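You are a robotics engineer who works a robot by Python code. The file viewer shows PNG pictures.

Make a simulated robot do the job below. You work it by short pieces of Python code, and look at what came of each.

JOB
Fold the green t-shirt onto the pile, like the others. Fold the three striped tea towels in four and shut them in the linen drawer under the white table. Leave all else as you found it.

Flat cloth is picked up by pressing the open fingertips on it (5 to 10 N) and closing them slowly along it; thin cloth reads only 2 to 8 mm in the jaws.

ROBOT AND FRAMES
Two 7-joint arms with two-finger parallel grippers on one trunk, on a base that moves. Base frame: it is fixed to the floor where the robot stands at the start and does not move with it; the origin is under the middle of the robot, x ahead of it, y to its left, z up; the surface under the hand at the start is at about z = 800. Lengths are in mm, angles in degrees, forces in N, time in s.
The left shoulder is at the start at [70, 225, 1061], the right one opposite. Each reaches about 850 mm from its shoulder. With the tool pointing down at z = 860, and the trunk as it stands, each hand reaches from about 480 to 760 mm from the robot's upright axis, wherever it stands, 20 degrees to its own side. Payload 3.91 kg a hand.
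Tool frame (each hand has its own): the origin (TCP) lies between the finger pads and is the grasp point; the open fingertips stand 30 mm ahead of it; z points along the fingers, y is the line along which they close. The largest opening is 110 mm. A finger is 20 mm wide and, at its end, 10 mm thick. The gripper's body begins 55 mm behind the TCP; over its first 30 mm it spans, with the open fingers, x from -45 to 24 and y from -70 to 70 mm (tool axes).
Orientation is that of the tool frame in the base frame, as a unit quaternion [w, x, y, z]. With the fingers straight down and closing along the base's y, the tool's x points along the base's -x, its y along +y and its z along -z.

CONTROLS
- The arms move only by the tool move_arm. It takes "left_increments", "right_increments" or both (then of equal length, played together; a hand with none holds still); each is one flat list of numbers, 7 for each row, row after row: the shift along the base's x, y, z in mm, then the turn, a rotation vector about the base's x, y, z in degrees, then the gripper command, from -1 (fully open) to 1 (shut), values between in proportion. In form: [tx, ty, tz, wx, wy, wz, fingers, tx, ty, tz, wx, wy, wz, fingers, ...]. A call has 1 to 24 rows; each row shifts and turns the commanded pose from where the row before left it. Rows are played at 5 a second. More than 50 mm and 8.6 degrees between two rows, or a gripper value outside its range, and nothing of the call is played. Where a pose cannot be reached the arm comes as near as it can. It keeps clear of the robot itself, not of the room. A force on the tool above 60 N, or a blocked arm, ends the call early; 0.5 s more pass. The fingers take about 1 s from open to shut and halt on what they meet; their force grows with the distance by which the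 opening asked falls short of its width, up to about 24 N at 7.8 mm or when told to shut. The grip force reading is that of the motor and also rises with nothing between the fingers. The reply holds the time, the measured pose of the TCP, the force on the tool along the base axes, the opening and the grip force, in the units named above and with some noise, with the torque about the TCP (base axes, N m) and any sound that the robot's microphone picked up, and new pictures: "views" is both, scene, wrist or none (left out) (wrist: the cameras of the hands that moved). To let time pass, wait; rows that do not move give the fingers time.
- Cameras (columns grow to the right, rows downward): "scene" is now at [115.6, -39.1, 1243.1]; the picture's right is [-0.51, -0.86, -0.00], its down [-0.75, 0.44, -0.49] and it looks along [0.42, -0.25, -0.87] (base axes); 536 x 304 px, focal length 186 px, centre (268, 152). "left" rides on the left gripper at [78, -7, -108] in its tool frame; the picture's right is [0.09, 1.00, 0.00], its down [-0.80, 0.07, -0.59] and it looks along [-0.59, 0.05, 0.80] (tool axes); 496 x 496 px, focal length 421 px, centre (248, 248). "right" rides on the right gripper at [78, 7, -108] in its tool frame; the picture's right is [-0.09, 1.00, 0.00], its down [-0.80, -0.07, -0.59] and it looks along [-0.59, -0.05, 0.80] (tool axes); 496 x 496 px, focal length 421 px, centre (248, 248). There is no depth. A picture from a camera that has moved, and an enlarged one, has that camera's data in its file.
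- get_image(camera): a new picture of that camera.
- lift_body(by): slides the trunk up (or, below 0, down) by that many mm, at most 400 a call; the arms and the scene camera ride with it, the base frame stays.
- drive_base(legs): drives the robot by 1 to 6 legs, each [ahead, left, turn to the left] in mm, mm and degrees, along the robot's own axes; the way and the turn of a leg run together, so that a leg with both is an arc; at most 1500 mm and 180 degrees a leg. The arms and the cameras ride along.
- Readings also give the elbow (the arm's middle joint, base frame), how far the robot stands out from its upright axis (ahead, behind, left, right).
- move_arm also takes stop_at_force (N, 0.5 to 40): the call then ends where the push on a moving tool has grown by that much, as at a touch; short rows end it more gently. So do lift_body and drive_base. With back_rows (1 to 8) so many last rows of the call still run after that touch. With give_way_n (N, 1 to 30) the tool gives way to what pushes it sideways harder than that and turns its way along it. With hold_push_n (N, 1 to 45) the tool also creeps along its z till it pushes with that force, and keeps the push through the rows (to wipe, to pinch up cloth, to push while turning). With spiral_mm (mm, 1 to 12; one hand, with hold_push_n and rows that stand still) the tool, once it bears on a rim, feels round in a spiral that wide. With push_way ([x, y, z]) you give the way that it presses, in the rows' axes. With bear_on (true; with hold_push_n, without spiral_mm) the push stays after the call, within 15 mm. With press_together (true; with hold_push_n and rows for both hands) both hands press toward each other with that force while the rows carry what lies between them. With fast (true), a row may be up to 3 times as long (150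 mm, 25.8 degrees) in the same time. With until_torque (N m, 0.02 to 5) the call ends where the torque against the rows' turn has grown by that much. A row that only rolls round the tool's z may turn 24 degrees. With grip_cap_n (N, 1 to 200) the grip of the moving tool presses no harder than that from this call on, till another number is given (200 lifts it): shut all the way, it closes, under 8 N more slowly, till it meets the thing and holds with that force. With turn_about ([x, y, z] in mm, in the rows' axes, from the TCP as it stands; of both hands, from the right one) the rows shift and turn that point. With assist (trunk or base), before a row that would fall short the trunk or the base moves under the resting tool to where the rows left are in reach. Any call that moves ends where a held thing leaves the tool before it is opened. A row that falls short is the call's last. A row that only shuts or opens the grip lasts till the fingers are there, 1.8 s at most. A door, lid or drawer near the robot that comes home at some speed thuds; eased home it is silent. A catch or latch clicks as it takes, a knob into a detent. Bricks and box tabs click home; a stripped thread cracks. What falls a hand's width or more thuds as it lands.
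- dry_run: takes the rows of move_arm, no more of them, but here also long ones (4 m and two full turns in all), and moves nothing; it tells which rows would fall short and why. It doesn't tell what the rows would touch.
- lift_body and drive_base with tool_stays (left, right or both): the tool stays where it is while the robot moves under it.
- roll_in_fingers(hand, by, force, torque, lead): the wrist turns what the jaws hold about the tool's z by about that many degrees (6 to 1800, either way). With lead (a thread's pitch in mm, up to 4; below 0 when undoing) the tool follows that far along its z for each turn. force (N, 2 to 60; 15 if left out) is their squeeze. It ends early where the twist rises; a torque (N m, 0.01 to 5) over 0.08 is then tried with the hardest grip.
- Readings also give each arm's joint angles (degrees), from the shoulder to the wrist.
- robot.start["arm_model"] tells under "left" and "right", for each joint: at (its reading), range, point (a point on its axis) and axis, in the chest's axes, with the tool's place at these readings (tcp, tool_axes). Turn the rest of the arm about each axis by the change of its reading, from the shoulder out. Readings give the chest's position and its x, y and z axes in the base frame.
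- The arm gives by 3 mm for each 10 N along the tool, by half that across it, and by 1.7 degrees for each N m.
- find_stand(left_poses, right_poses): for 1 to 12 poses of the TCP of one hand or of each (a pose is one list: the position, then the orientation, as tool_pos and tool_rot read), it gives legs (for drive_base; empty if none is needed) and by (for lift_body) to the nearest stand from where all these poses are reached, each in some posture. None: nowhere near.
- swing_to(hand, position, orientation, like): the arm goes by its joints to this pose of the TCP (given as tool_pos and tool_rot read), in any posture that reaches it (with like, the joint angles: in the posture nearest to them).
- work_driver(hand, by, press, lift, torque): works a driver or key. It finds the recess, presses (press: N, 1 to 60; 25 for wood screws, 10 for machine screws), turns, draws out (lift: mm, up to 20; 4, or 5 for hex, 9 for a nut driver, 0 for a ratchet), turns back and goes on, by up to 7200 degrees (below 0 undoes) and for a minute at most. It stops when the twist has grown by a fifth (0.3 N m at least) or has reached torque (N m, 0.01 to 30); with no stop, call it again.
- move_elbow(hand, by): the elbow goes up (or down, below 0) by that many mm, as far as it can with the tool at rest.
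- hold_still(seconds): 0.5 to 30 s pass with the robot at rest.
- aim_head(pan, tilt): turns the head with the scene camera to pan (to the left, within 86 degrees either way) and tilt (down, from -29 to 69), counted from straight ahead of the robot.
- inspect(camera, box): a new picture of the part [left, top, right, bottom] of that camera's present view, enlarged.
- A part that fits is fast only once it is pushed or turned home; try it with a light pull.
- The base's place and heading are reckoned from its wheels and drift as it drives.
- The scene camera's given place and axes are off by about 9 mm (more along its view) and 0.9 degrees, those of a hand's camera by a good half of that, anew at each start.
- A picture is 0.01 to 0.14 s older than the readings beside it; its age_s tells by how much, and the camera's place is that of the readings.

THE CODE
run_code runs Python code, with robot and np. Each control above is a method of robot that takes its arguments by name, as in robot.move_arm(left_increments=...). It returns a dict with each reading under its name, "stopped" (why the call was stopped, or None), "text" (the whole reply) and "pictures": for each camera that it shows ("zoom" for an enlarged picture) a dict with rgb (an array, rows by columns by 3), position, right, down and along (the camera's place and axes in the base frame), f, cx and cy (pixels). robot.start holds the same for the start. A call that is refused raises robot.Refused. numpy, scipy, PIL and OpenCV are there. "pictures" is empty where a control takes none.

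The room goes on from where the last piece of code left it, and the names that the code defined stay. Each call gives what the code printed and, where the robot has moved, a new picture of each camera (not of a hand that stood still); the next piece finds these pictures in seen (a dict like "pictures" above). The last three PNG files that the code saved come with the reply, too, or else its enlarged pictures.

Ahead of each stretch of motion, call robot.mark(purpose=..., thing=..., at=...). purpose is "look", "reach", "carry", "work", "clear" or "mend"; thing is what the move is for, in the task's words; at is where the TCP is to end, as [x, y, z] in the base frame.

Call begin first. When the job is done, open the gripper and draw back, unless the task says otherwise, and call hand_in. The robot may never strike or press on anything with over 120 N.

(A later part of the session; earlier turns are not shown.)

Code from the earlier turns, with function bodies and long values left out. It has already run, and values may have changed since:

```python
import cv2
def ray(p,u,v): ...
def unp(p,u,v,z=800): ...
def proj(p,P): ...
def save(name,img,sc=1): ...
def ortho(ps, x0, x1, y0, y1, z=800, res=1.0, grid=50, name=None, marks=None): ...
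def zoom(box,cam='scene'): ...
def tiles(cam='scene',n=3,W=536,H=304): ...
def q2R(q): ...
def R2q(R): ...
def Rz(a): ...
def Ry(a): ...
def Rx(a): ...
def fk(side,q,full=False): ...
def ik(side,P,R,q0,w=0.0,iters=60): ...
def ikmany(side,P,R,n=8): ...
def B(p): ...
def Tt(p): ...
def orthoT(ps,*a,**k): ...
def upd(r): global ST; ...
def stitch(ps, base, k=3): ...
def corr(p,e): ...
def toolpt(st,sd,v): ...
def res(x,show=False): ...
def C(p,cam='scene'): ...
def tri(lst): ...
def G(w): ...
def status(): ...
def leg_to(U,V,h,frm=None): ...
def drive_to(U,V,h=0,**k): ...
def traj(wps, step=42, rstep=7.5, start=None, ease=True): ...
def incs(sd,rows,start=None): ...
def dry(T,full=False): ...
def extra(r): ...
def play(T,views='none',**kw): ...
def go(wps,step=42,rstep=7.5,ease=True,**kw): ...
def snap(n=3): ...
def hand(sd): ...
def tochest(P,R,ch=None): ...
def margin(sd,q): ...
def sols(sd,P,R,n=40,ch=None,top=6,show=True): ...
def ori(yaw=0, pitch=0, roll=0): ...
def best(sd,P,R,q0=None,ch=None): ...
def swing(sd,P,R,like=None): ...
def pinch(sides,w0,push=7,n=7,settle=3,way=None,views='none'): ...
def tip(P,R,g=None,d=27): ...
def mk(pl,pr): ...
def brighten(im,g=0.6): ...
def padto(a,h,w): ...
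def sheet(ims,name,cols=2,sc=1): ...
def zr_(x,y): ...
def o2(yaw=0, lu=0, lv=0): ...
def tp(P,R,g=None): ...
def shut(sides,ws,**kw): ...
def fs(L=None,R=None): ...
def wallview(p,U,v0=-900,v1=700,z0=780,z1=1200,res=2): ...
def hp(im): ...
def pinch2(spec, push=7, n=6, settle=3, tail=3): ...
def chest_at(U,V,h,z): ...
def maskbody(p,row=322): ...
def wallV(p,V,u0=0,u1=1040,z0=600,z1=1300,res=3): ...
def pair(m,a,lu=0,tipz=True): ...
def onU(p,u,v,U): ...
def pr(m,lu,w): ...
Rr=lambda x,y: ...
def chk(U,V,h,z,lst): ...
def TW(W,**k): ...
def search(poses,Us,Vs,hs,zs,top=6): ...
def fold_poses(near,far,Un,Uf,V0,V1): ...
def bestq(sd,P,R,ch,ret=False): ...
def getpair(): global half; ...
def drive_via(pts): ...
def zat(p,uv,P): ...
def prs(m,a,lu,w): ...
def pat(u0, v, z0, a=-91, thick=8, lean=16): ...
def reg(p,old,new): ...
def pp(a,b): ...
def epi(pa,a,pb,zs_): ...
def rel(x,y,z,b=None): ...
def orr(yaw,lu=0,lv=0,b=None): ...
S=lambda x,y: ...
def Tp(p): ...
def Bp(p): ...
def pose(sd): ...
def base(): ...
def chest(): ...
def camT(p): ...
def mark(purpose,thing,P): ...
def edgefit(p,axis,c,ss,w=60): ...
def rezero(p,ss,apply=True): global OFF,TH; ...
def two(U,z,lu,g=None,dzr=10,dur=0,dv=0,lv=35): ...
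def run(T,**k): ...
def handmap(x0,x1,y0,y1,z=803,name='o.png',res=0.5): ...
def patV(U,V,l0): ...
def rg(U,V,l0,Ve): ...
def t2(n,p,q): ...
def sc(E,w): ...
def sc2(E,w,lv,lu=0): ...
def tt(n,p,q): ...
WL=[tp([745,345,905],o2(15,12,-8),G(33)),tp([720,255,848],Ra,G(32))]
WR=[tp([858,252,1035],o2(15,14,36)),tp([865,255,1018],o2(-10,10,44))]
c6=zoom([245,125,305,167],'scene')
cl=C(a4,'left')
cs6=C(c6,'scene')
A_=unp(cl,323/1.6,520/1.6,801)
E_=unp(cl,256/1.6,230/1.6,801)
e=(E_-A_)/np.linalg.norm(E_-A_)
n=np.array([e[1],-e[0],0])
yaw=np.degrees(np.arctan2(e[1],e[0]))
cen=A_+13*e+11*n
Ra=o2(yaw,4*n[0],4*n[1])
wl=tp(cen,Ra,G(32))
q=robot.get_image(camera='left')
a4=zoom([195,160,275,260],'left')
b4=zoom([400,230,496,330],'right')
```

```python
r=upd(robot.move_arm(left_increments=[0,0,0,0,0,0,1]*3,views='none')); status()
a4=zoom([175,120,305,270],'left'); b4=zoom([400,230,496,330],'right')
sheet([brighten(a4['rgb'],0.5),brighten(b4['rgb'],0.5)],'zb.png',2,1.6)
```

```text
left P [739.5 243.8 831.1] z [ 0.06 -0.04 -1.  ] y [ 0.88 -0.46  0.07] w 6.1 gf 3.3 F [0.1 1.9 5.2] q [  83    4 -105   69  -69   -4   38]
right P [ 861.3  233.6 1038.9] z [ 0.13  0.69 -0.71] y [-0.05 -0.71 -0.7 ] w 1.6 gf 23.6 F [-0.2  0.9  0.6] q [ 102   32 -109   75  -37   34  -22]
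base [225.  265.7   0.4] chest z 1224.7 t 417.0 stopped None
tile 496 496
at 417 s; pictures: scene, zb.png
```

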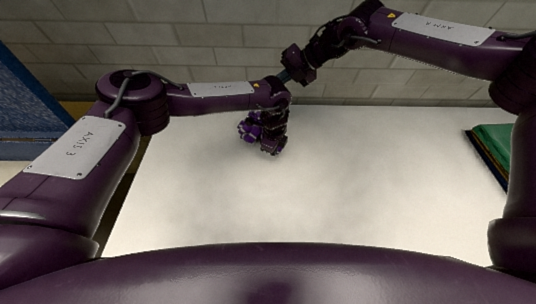

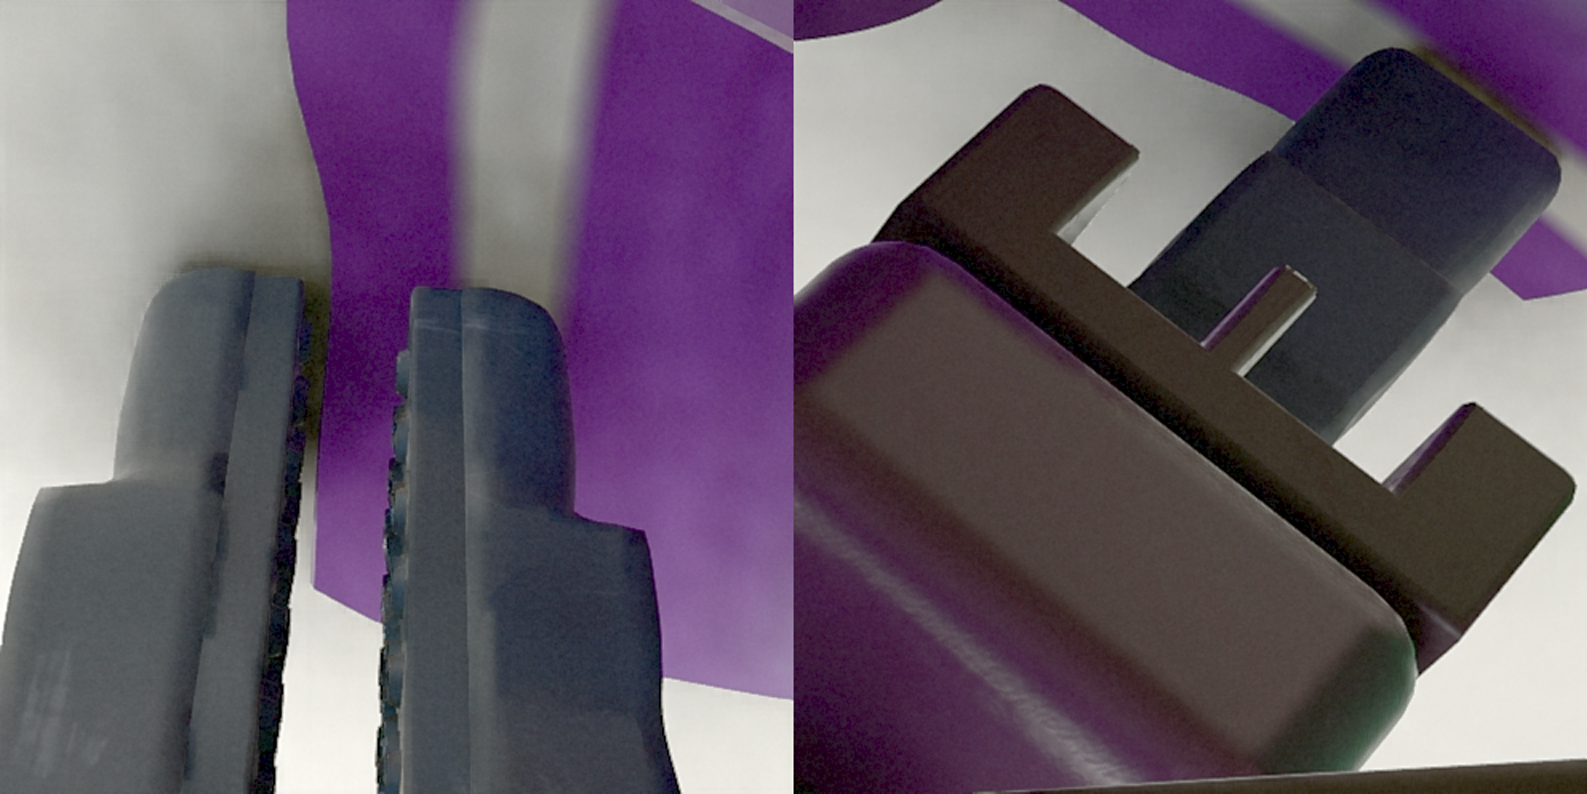

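```python
P,R=pose('left'); t0=P+30*R[:,2]
cen=t0+9*n-2*e; cen[2]=803
Ra=o2(yaw,-1*n[0],-1*n[1])
mark('mend','purple striped tea towel',tp(cen,Ra)[0])
W=[tp(np.r_[t0[:2]+2*n[:2],808],None or R,G(18)),tp(np.r_[cen[:2],809],Ra,G(32)),tp(np.r_[cen[:2],807],Ra,G(32)),tp(cen,Ra,G(32))]
T=traj({'left':W},step=5,rstep=3); run(T); status()
a4=zoom([150,60,350,260],'left'); save('za.png',brighten(a4['rgb'],0.6))
```

```text
dry 6 rows: every row is in reach
>> left joints allow a turn about the tool's z of: [230.0, -150.0]
left P [748.4 236.4 831.8] z [-0.01  0.01 -1.  ] y [ 0.89 -0.46 -0.01] w 32.3 gf 0.1 F [1.1 0.2 1.4] q [  84   -3 -109   58  -72    5   35]
right P [ 861.2  233.4 1038.9] z [ 0.13  0.69 -0.71] y [-0.05 -0.71 -0.7 ] w 1.6 gf 24.1 F [-0.3  0.7  0. ] q [ 102   32 -109   75  -37   34  -22]
base [225.  265.7   0.4] chest z 1224.4 t 418.9 stopped None
at 419 s; pictures: scene, left, za.png
```

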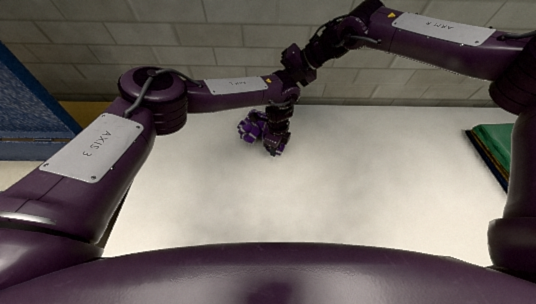

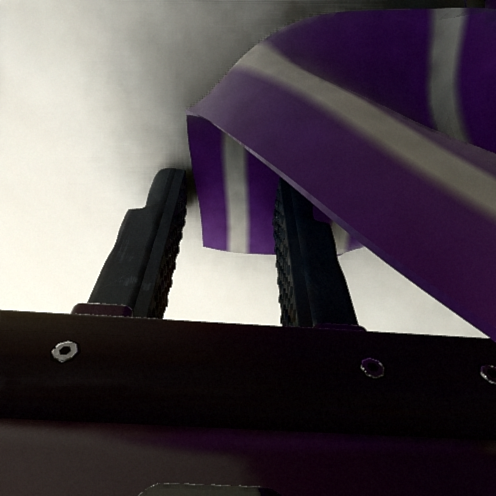

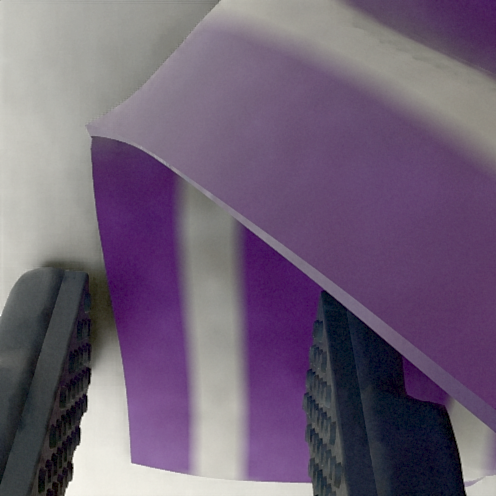

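```python
r=pinch2({'left':(32,8*n)},push=7,n=6); status()
a4=zoom([150,60,350,260],'left'); save('za.png',brighten(a4['rgb'],0.6))
```

```text
>> left joints allow a turn about the tool's z of: [230.0, -150.0]
left P [755.6 232.  831.6] z [-0.02  0.01 -1.  ] y [ 0.89 -0.46 -0.02] w 1.9 gf 24.1 F [-0.3 -0.6  6.4] q [  84   -5 -109   54  -72    6   33]
right P [ 860.8  233.5 1039. ] z [ 0.13  0.69 -0.71] y [-0.05 -0.71 -0.7 ] w 1.6 gf 23.9 F [-1.6  0.4  1.4] q [ 102   32 -109   75  -37   34  -22]
base [225.  265.8   0.4] chest z 1224.4 t 421.4 stopped None
at 421 s; pictures: scene, left, za.png
```

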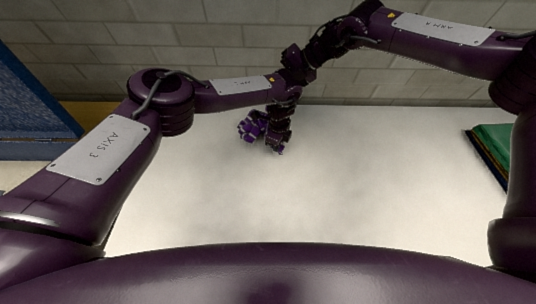

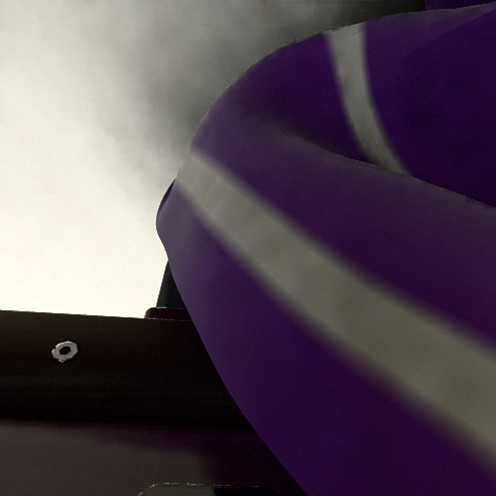

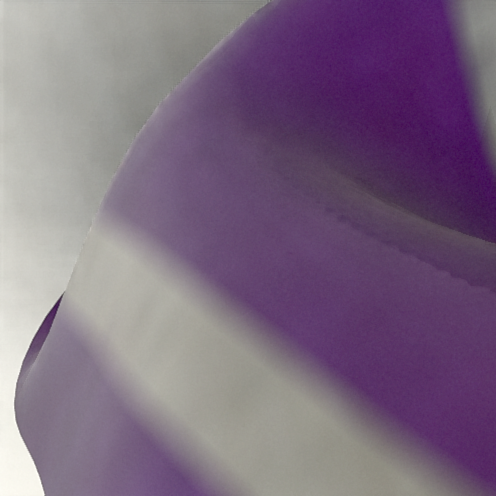

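```python
WL=[tp([745,243,830],o2(58,3,0)),tp([720,295,890],o2(28,8,0)),tp([705,370,990],o2(-32,14,0)),tp([722,401,1060],o2(-90,18,0))]
WR=[tp([865,248,1022],o2(-12,10,43)),tp([848,218,1040],o2(-27,12,40)),tp([790,162,1058],o2(-60,16,35)),tp([722,131,1066],o2(-90,18,32))]
T=traj({'left':WL,'right':WR},step=34,rstep=8)
print([round(np.linalg.norm((a[0]+30*a[1][:,2])-(b[0]+30*b[1][:,2]))) for a,b in zip(T['left'],T['right'])])
mark('work','purple striped tea towel',WL[-1][0])
run(T); status()
Hs=snap(); save('s.png',brighten(Hs['rgb'],0.8))
```

```text
[234, 222, 217, 214, 212, 211, 211, 213, 216, 220, 225, 230, 234, 239, 244, 249, 254, 259, 264, 268, 270]
dry 21 rows: every row is in reach
>> left joints allow a turn about the tool's z of: [80.0, -270.0] | right joints allow a turn about the tool's z of: [120.0, -230.0]
left P [ 713.3  401.3 1085.5] z [ 0.3  -0.   -0.95] y [-0.95  0.01 -0.3 ] w 1.9 gf 23.7 F [-0.3 -1.4 -0.8] q [ 134   34 -119  115  -68   13 -102]
right P [ 714.5  115.1 1090.1] z [ 0.26  0.53 -0.81] y [-0.95 -0.01 -0.31] w 1.6 gf 23.8 F [-0.6  3.  -0.9] q [106  66 -93 117 -61  17  54]
base [225.  265.7   0.4] chest z 1225.3 t 426.0 stopped None
at 426 s; pictures: scene, right, left, s.png
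```

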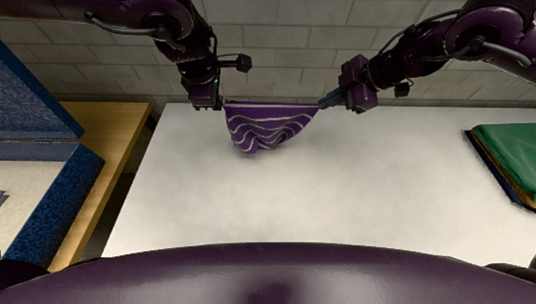

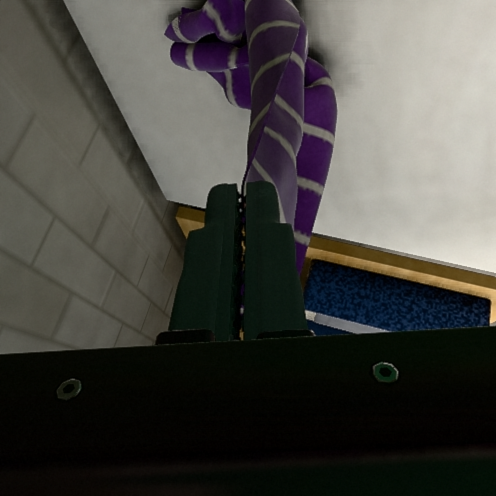

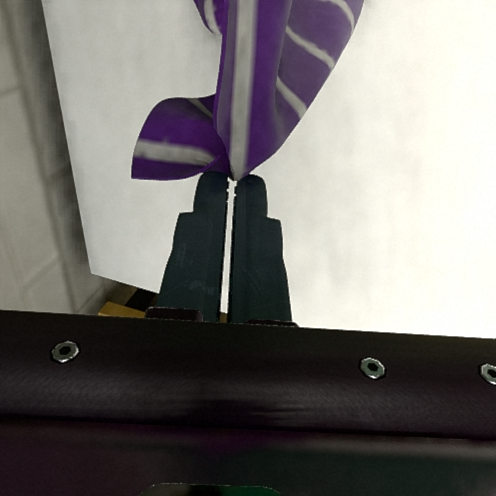

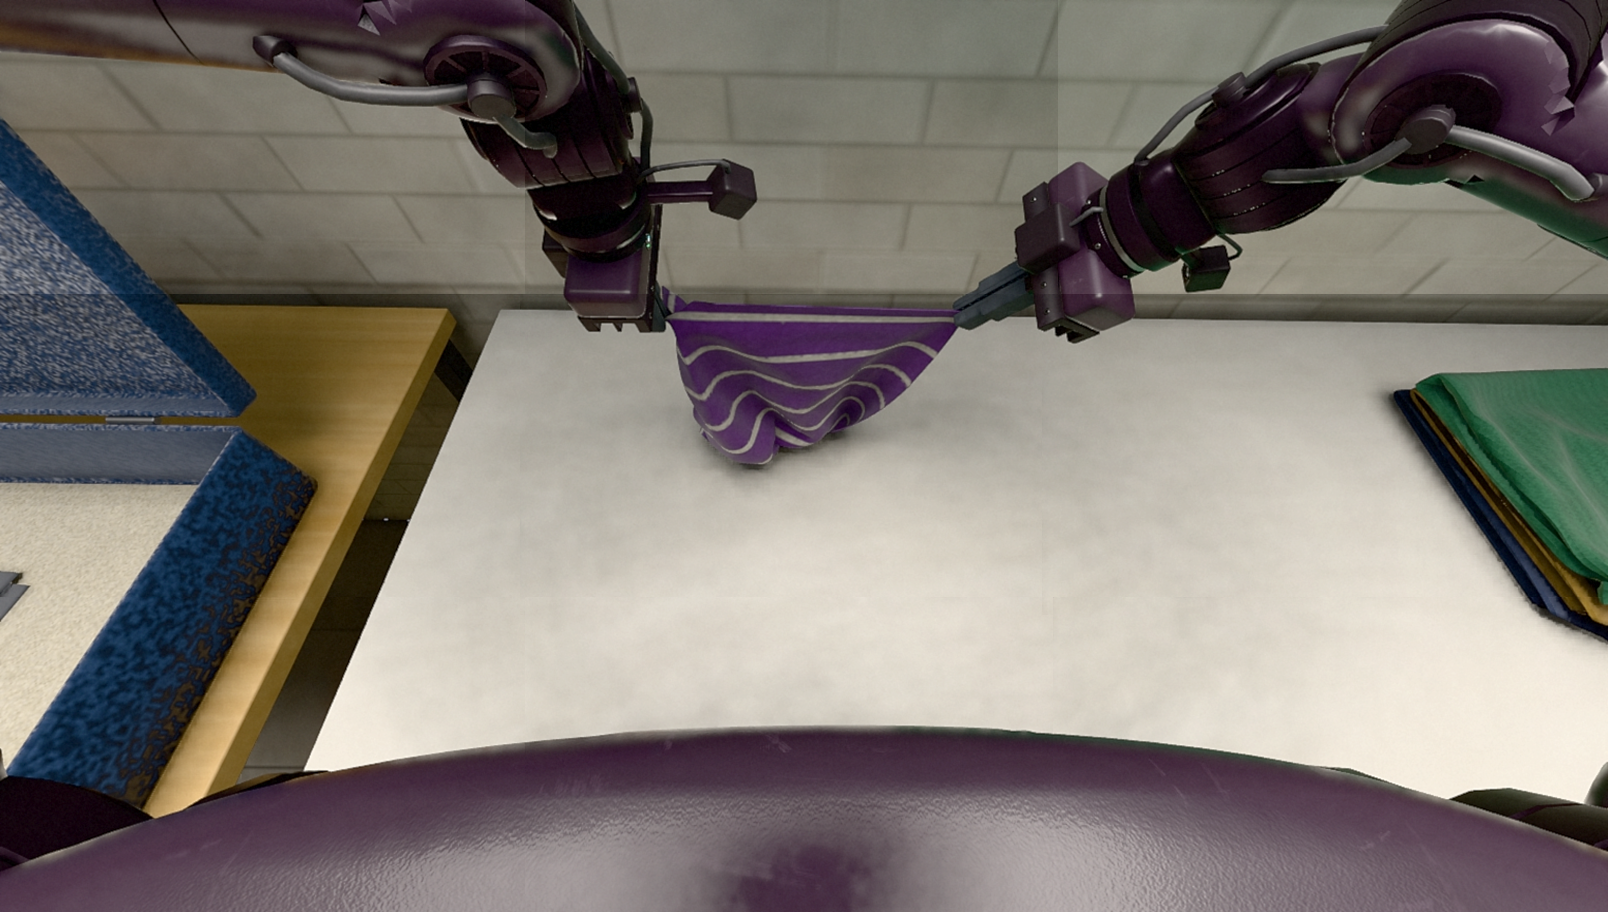

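```python
a4=zoom([110,40,330,260],'left'); b4=zoom([160,100,320,260],'right'); c4=zoom([208,88,240,116],'scene')
sheet([brighten(a4['rgb'],0.65),brighten(b4['rgb'],0.5)],'za.png',2,1.6)
save('zb.png',cv2.resize(brighten(c4['rgb'],0.55),None,fx=2,fy=2))
```

```text
tile 496 496
at 426 s; pictures: za.png, zb.png
```

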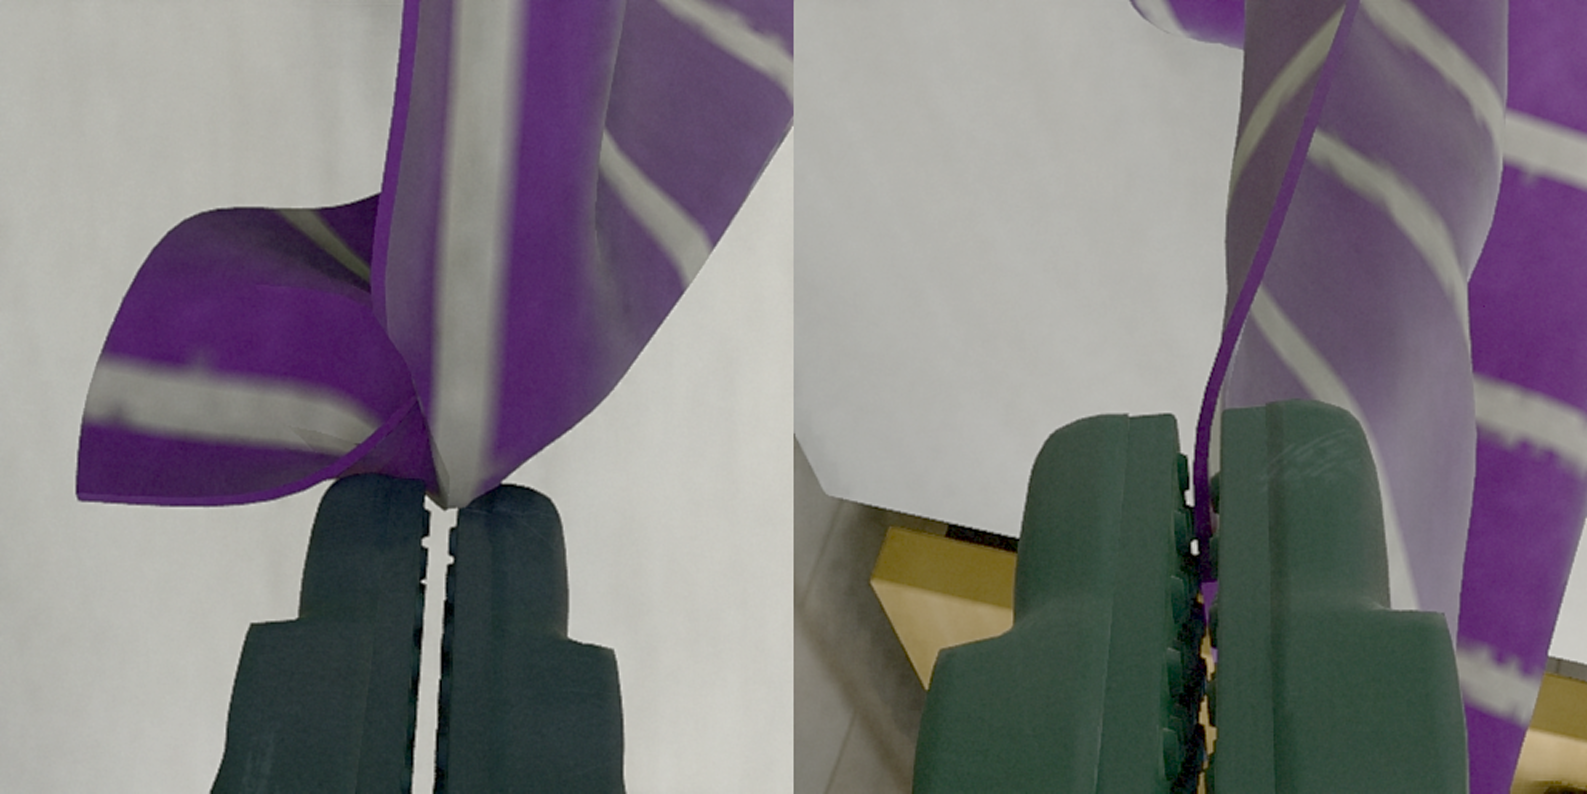

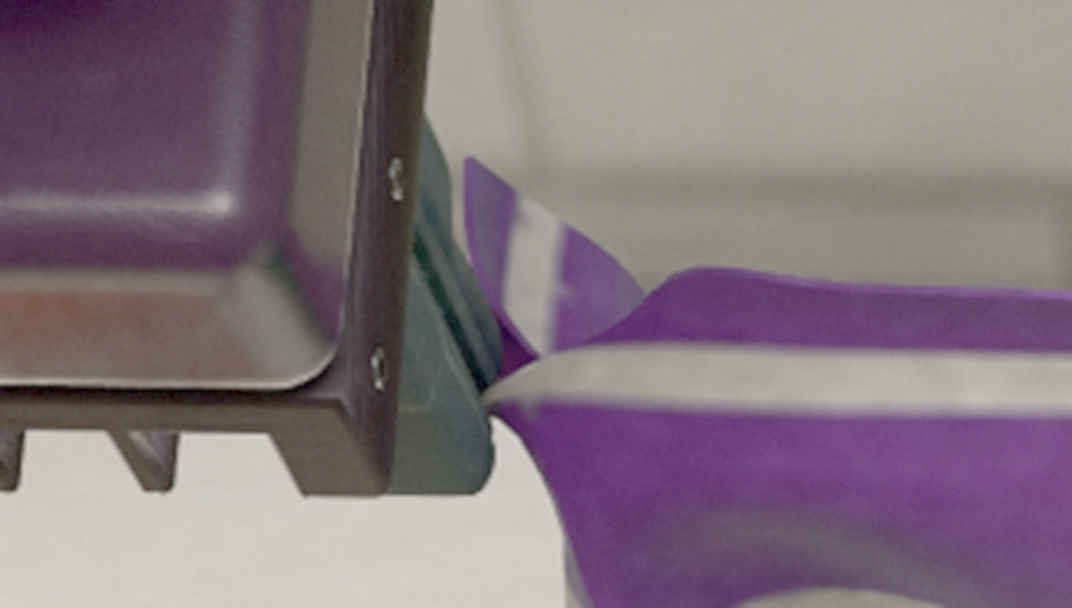

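```python
P,R=pose('left'); Pp=P+30*R[:,2]+9*R[:,0]; print(Pp)
def tpl(Pp,R,g=None): return tp(np.array(Pp,float)-9*R[:,0],R,g)
WL=[tpl(Pp+[0,-5,5],o2(-75,18)),tpl(Pp+[0,-5,12],o2(-25,18))]
P2,R2=pose('right'); t2_=P2+30*R2[:,2]
WR=[tp(t2_+[0,2,2],R2),tp(t2_+[0,2,6],R2)]
mark('work','purple striped tea towel',WL[-1][0]+[0,0,212])
run(traj({'left':WL,'right':WR},step=30,rstep=7.5))
r=upd(robot.lift_body(by=212)); extra(r); status()
Hs=snap(); save('s.png',brighten(Hs['rgb'],0.8))
```

```text
[ 722.3  392.2 1056.9]
dry 10 rows: every row is in reach
>> left joints allow a turn about the tool's z of: [140.0, -210.0] | right joints allow a turn about the tool's z of: [120.0, -230.0]
left P [ 705.5  390.8 1306.3] z [ 0.31  0.   -0.95] y [-0.4  -0.91 -0.13] w 1.9 gf 23.9 F [-0.4  1.8  0.3] q [ 132   34 -115  116  -71   13  -35]
right P [ 715.5  117.6 1306.8] z [ 0.26  0.53 -0.81] y [-0.95 -0.   -0.31] w 1.6 gf 23.9 F [-0.2  0.5 -1.3] q [109  66 -95 118 -60  17  55]
base [225.  265.7   0.4] chest z 1437.2 t 432.0 stopped None
at 436 s; pictures: scene, right, left, s.png
```

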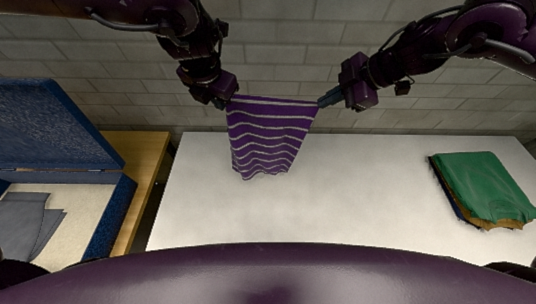

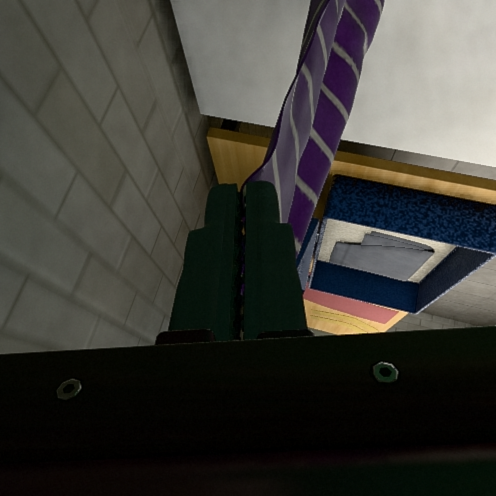

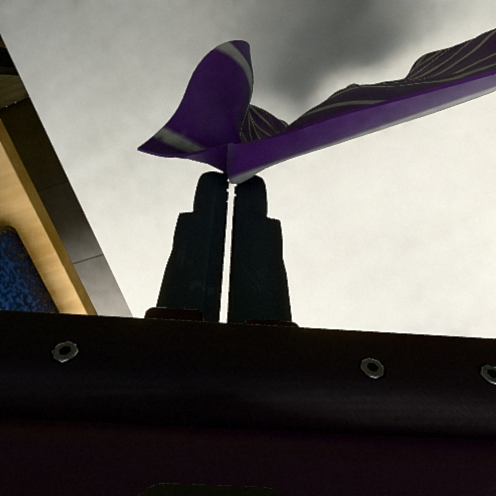

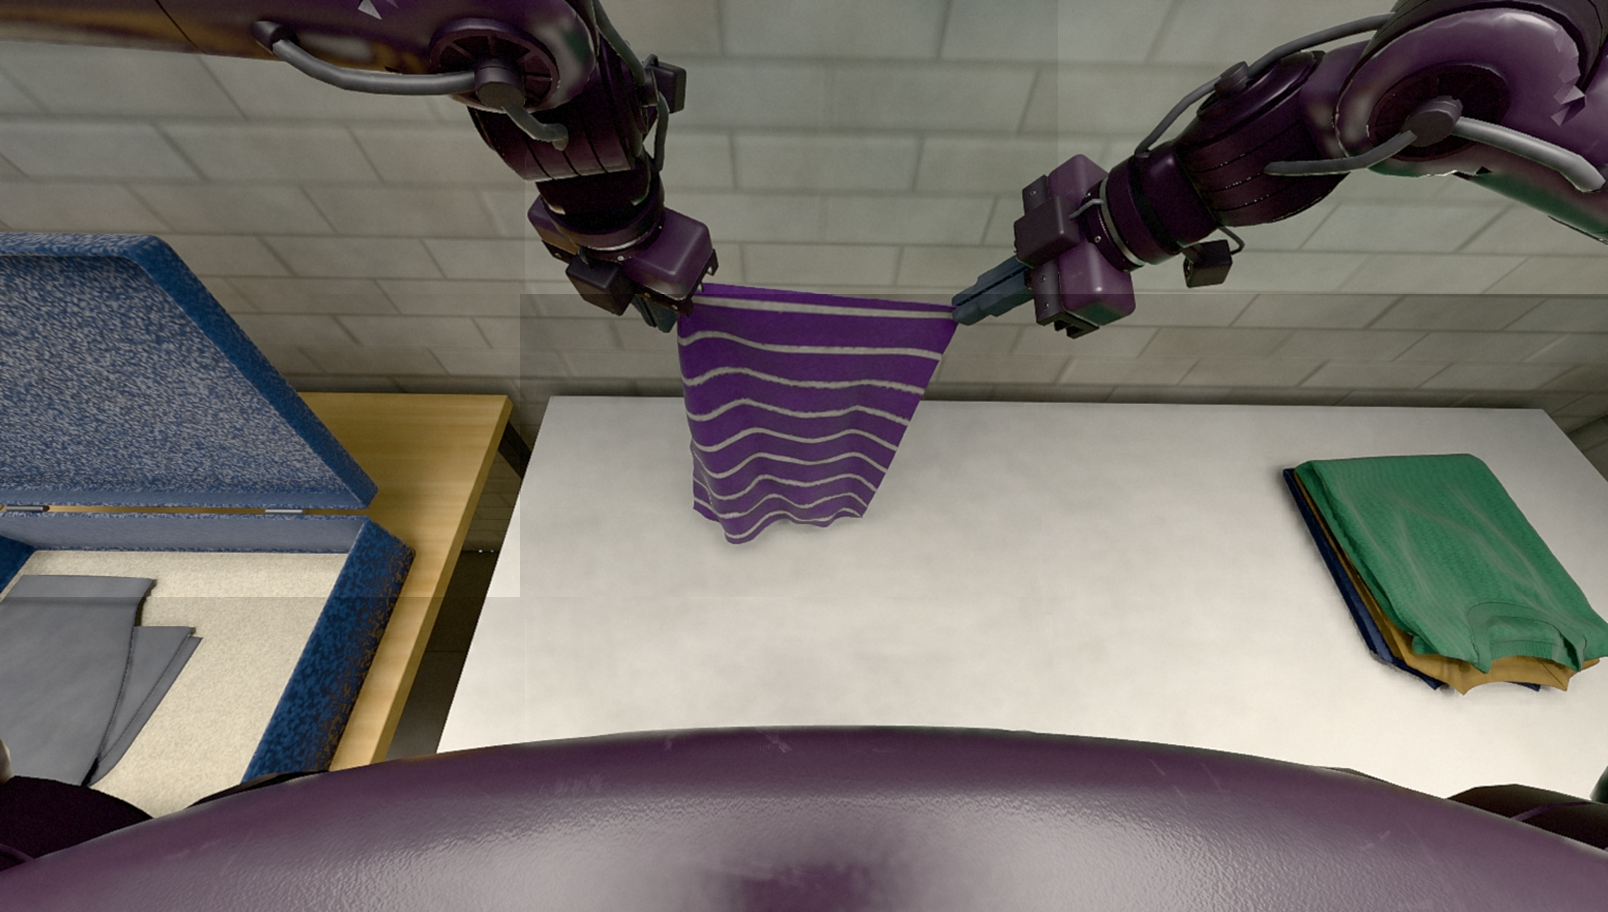

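```python
mark('carry','purple striped tea towel',[540,155,1306])
r=drive_to(60,30,0); status()
Hs=snap(); save('s.png',brighten(Hs['rgb'],0.8))
try: rezero(Hs, np.r_[np.arange(-1050,-500,25.),np.arange(480,700,20.)],apply=False)
except Exception as ex: print(ex)
```

```text
left P [ 533.5  147.7 1308.2] z [ 0.31  0.   -0.95] y [-0.41 -0.9  -0.14] w 1.9 gf 24.4 F [ 0.2 -0.7  0.6] q [ 133   34 -115  116  -72   13  -35]
right P [ 539.8 -126.4 1308.4] z [ 0.27  0.53 -0.8 ] y [-0.95  0.01 -0.31] w 1.6 gf 24.4 F [-1.3  1.  -0.1] q [109  66 -95 118 -60  18  55]
base [56.  34.7 -0.1] chest z 1437.2 t 438.1 stopped None
near edge -0.27 247.5 27 30
left edge -0.35 734.5 28 28
at 441 s; pictures: scene, right, left, s.png
```

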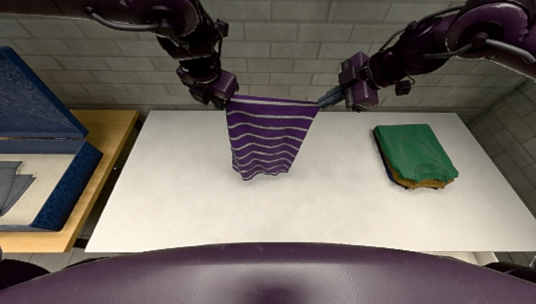

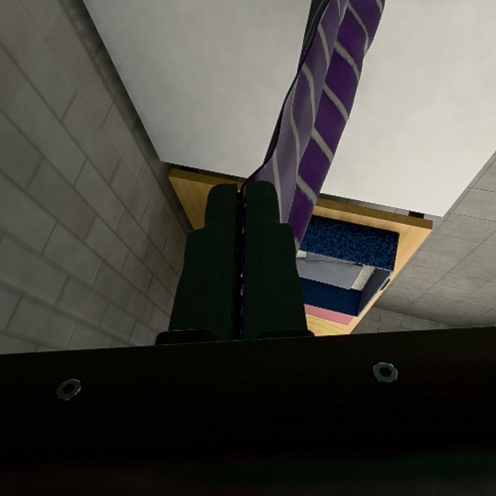

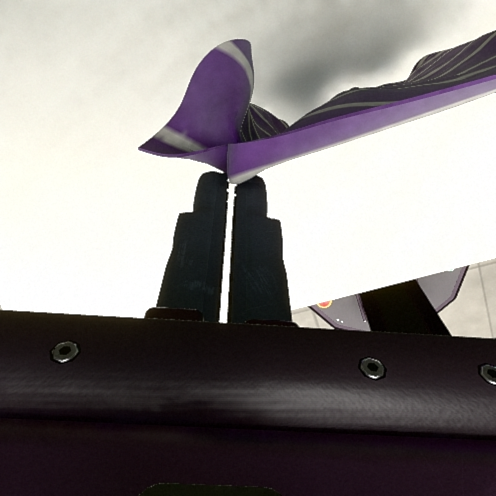

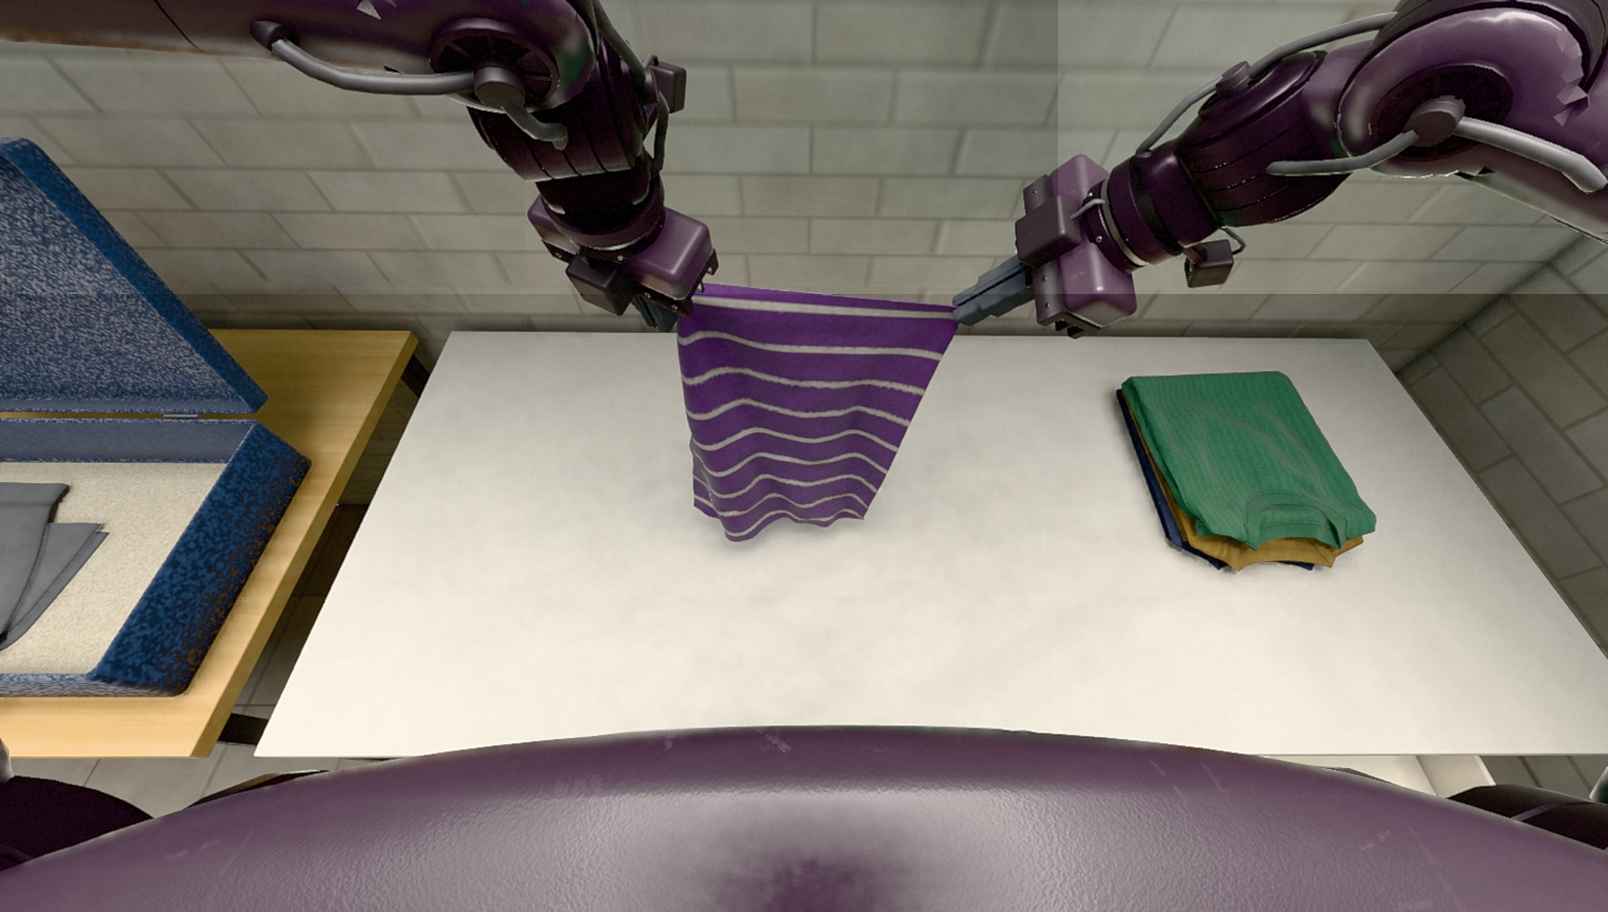

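```python
P,R=pose('left'); Pp=P+30*R[:,2]+9*R[:,0]; P2,R2=pose('right'); t2_=P2+30*R2[:,2]; print(Pp,t2_)
VL,VR=Pp[1],t2_[1]
def two2(U,z,lu,g=None,dzr=4,dur=0,dvl=0,dvr=0,yl=-25,lv=32):
    return tpl([U,VL+dvl,z],o2(yl,lu),g),tp([U+dur,VR+dvr,z+dzr],o2(-90,lu,lv),g)
W1=[two2(*p) for p in [(610,1276,22),(672,1262,26)]]
W2=[two2(*p) for p in [(664,1232,26),(610,1192,22),(515,1117,18),(418,1032,12),(353,955,6),(343,928,2)]]
dry(TW(W1+W2,step=34))
mark('work','purple striped tea towel',W2[-1][0][0])
run(TW(W1,step=28))
run(TW(W2,step=34)); status()
Hs=snap(); save('s.png',brighten(Hs['rgb'],0.8)); ortho(Hs,240,760,-250,280,z=800,res=0.7,grid=50,name='o.png')
```

```text
[ 550.5  143.9 1282.2] [ 547.8 -110.5 1284.3]
dry 19 rows: every row is in reach
dry 6 rows: every row is in reach
>> left joints allow a turn about the tool's z of: [140.0, -230.0] | right joints allow a turn about the tool's z of: [140.0, -230.0]
dry 15 rows: every row is in reach
>> left joints allow a turn about the tool's z of: [150.0, -220.0] | right joints allow a turn about the tool's z of: [140.0, -210.0]
left P [333.4 147.7 957.6] z [ 0.03  0.   -1.  ] y [-0.42 -0.91 -0.01] w 1.9 gf 23.8 F [-0.8  1.2  0.8] q [  78   30 -127  118  -54  -30  -32]
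right P [ 342.3 -126.2  957.6] z [ 0.03  0.53 -0.85] y [-1.   -0.   -0.03] w 1.6 gf 24.0 F [-0.7  1.4  1.5] q [  66   66 -122  117  -21   -5   32]
base [56.1 34.7 -0.1] chest z 1437.1 t 447.1 stopped None
at 448 s; pictures: scene, right, left, s.png, o.png
```

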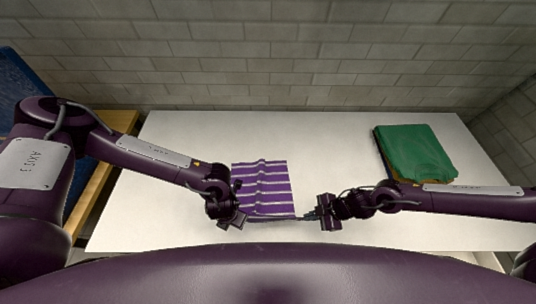

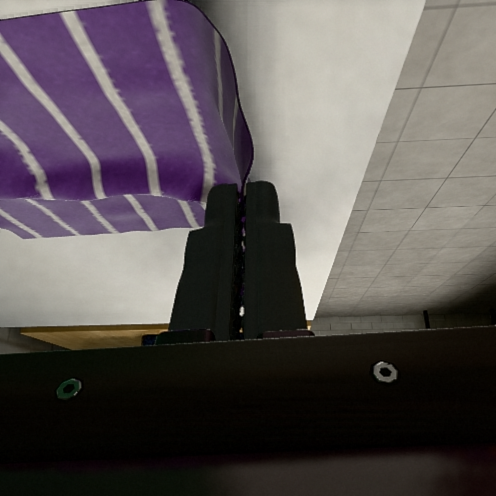

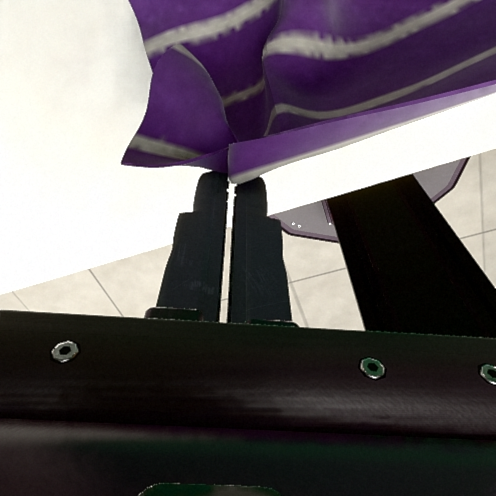

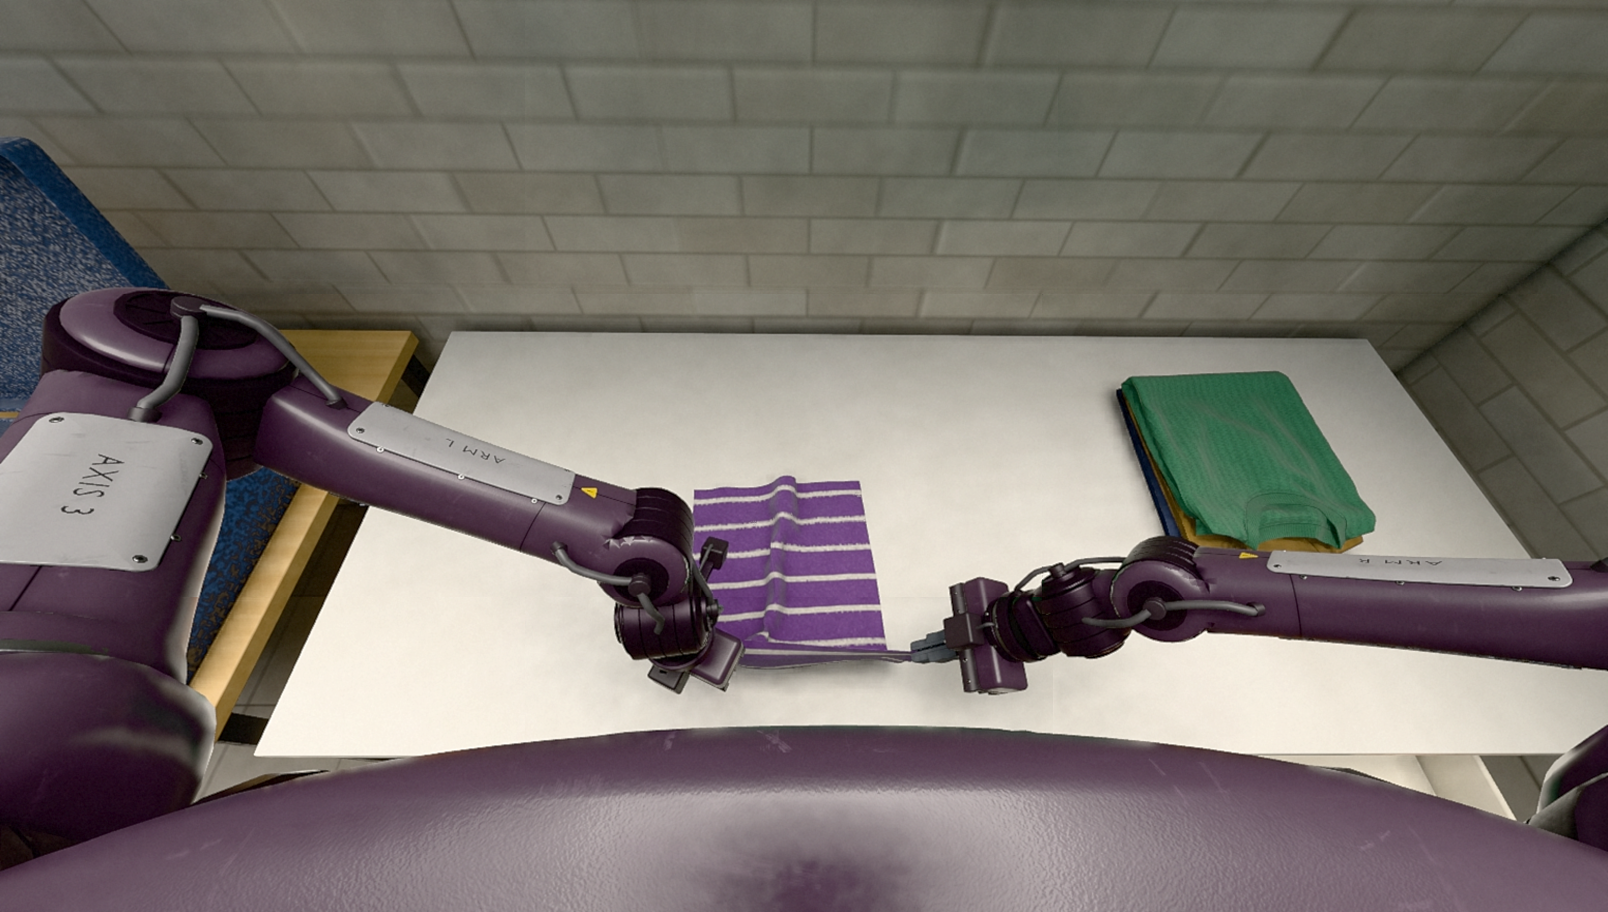

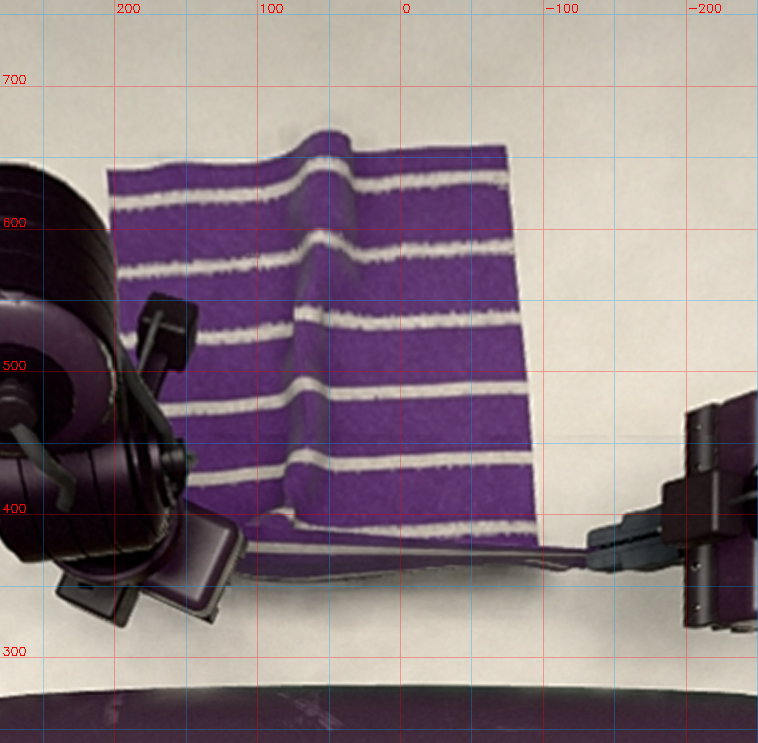

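```python
b=base()
mark('work','purple striped tea towel',[240,147,958])
r=drive_to(b[0]-95,b[1]-6,0); status()
Hs=snap(); ortho(Hs,200,720,-250,280,z=800,res=0.7,grid=50,name='o.png')
```

```text
left P [233.2 141.  958.3] z [ 0.04  0.   -1.  ] y [-0.42 -0.91 -0.02] w 1.9 gf 24.1 F [-0.4 -1.1  0. ] q [  78   30 -127  118  -54  -30  -32]
right P [ 242.2 -133.3  958.4] z [ 0.03  0.53 -0.85] y [-1.   -0.   -0.04] w 1.6 gf 23.7 F [ 0.3  0.7 -0.4] q [  66   66 -122  117  -21   -5   32]
base [-42.6  22.5  -0. ] chest z 1437.1 t 449.5 stopped None
at 450 s; pictures: scene, right, left, o.png
```

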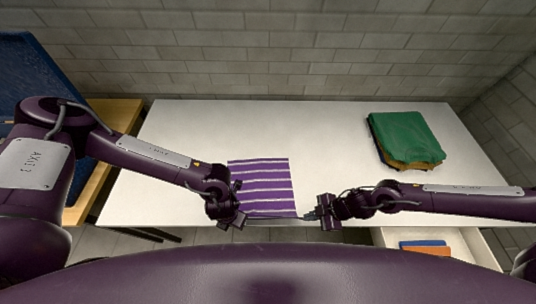

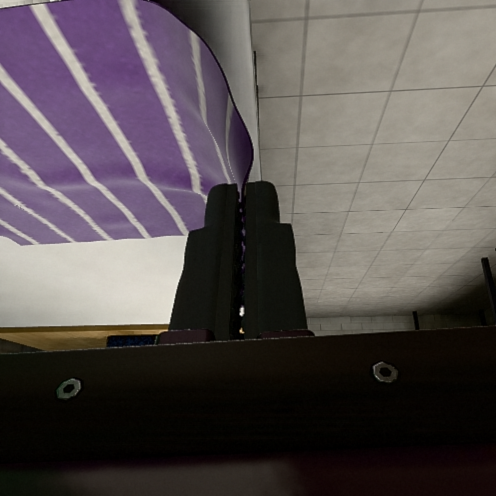

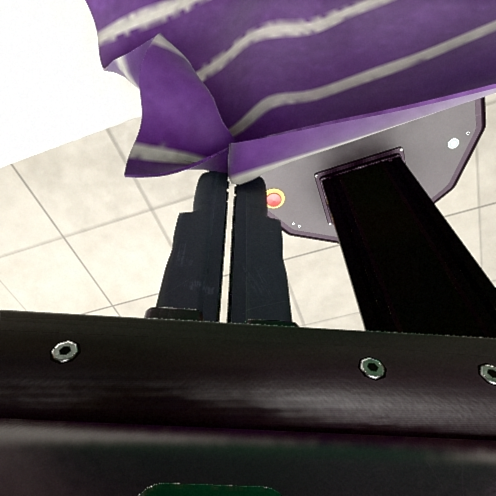

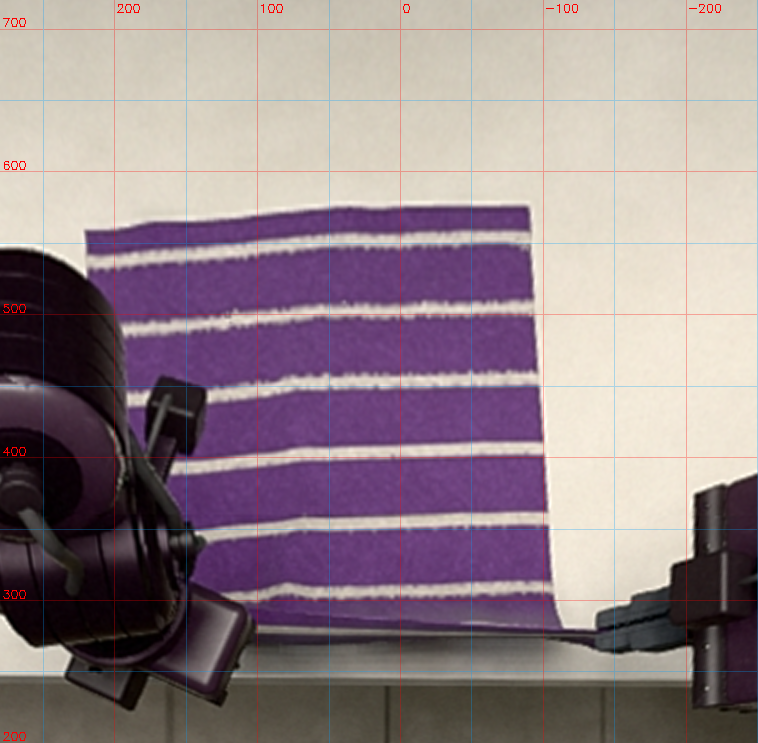

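```python
b=base()
mark('work','purple striped tea towel',[380,155,908])
r=drive_to(b[0]+140,b[1]+14,0)
r=upd(robot.lift_body(by=-52)); status()
Hs=snap(); ortho(Hs,220,720,-250,280,z=800,res=0.7,grid=50,name='o.png')
```

```text
left P [375.1 154.9 906.1] z [ 0.03  0.   -1.  ] y [-0.42 -0.91 -0.02] w 1.9 gf 24.2 F [-0.5 -0.9  1.5] q [  78   30 -127  118  -54  -30  -32]
right P [ 383.5 -119.3  906.3] z [ 0.03  0.53 -0.85] y [-1.    0.   -0.04] w 1.6 gf 23.6 F [1.7 1.5 1. ] q [  66   66 -122  117  -21   -5   32]
base [98.6 40.2 -0.5] chest z 1384.0 t 453.6 stopped None
at 454 s; pictures: scene, right, left, o.png
```

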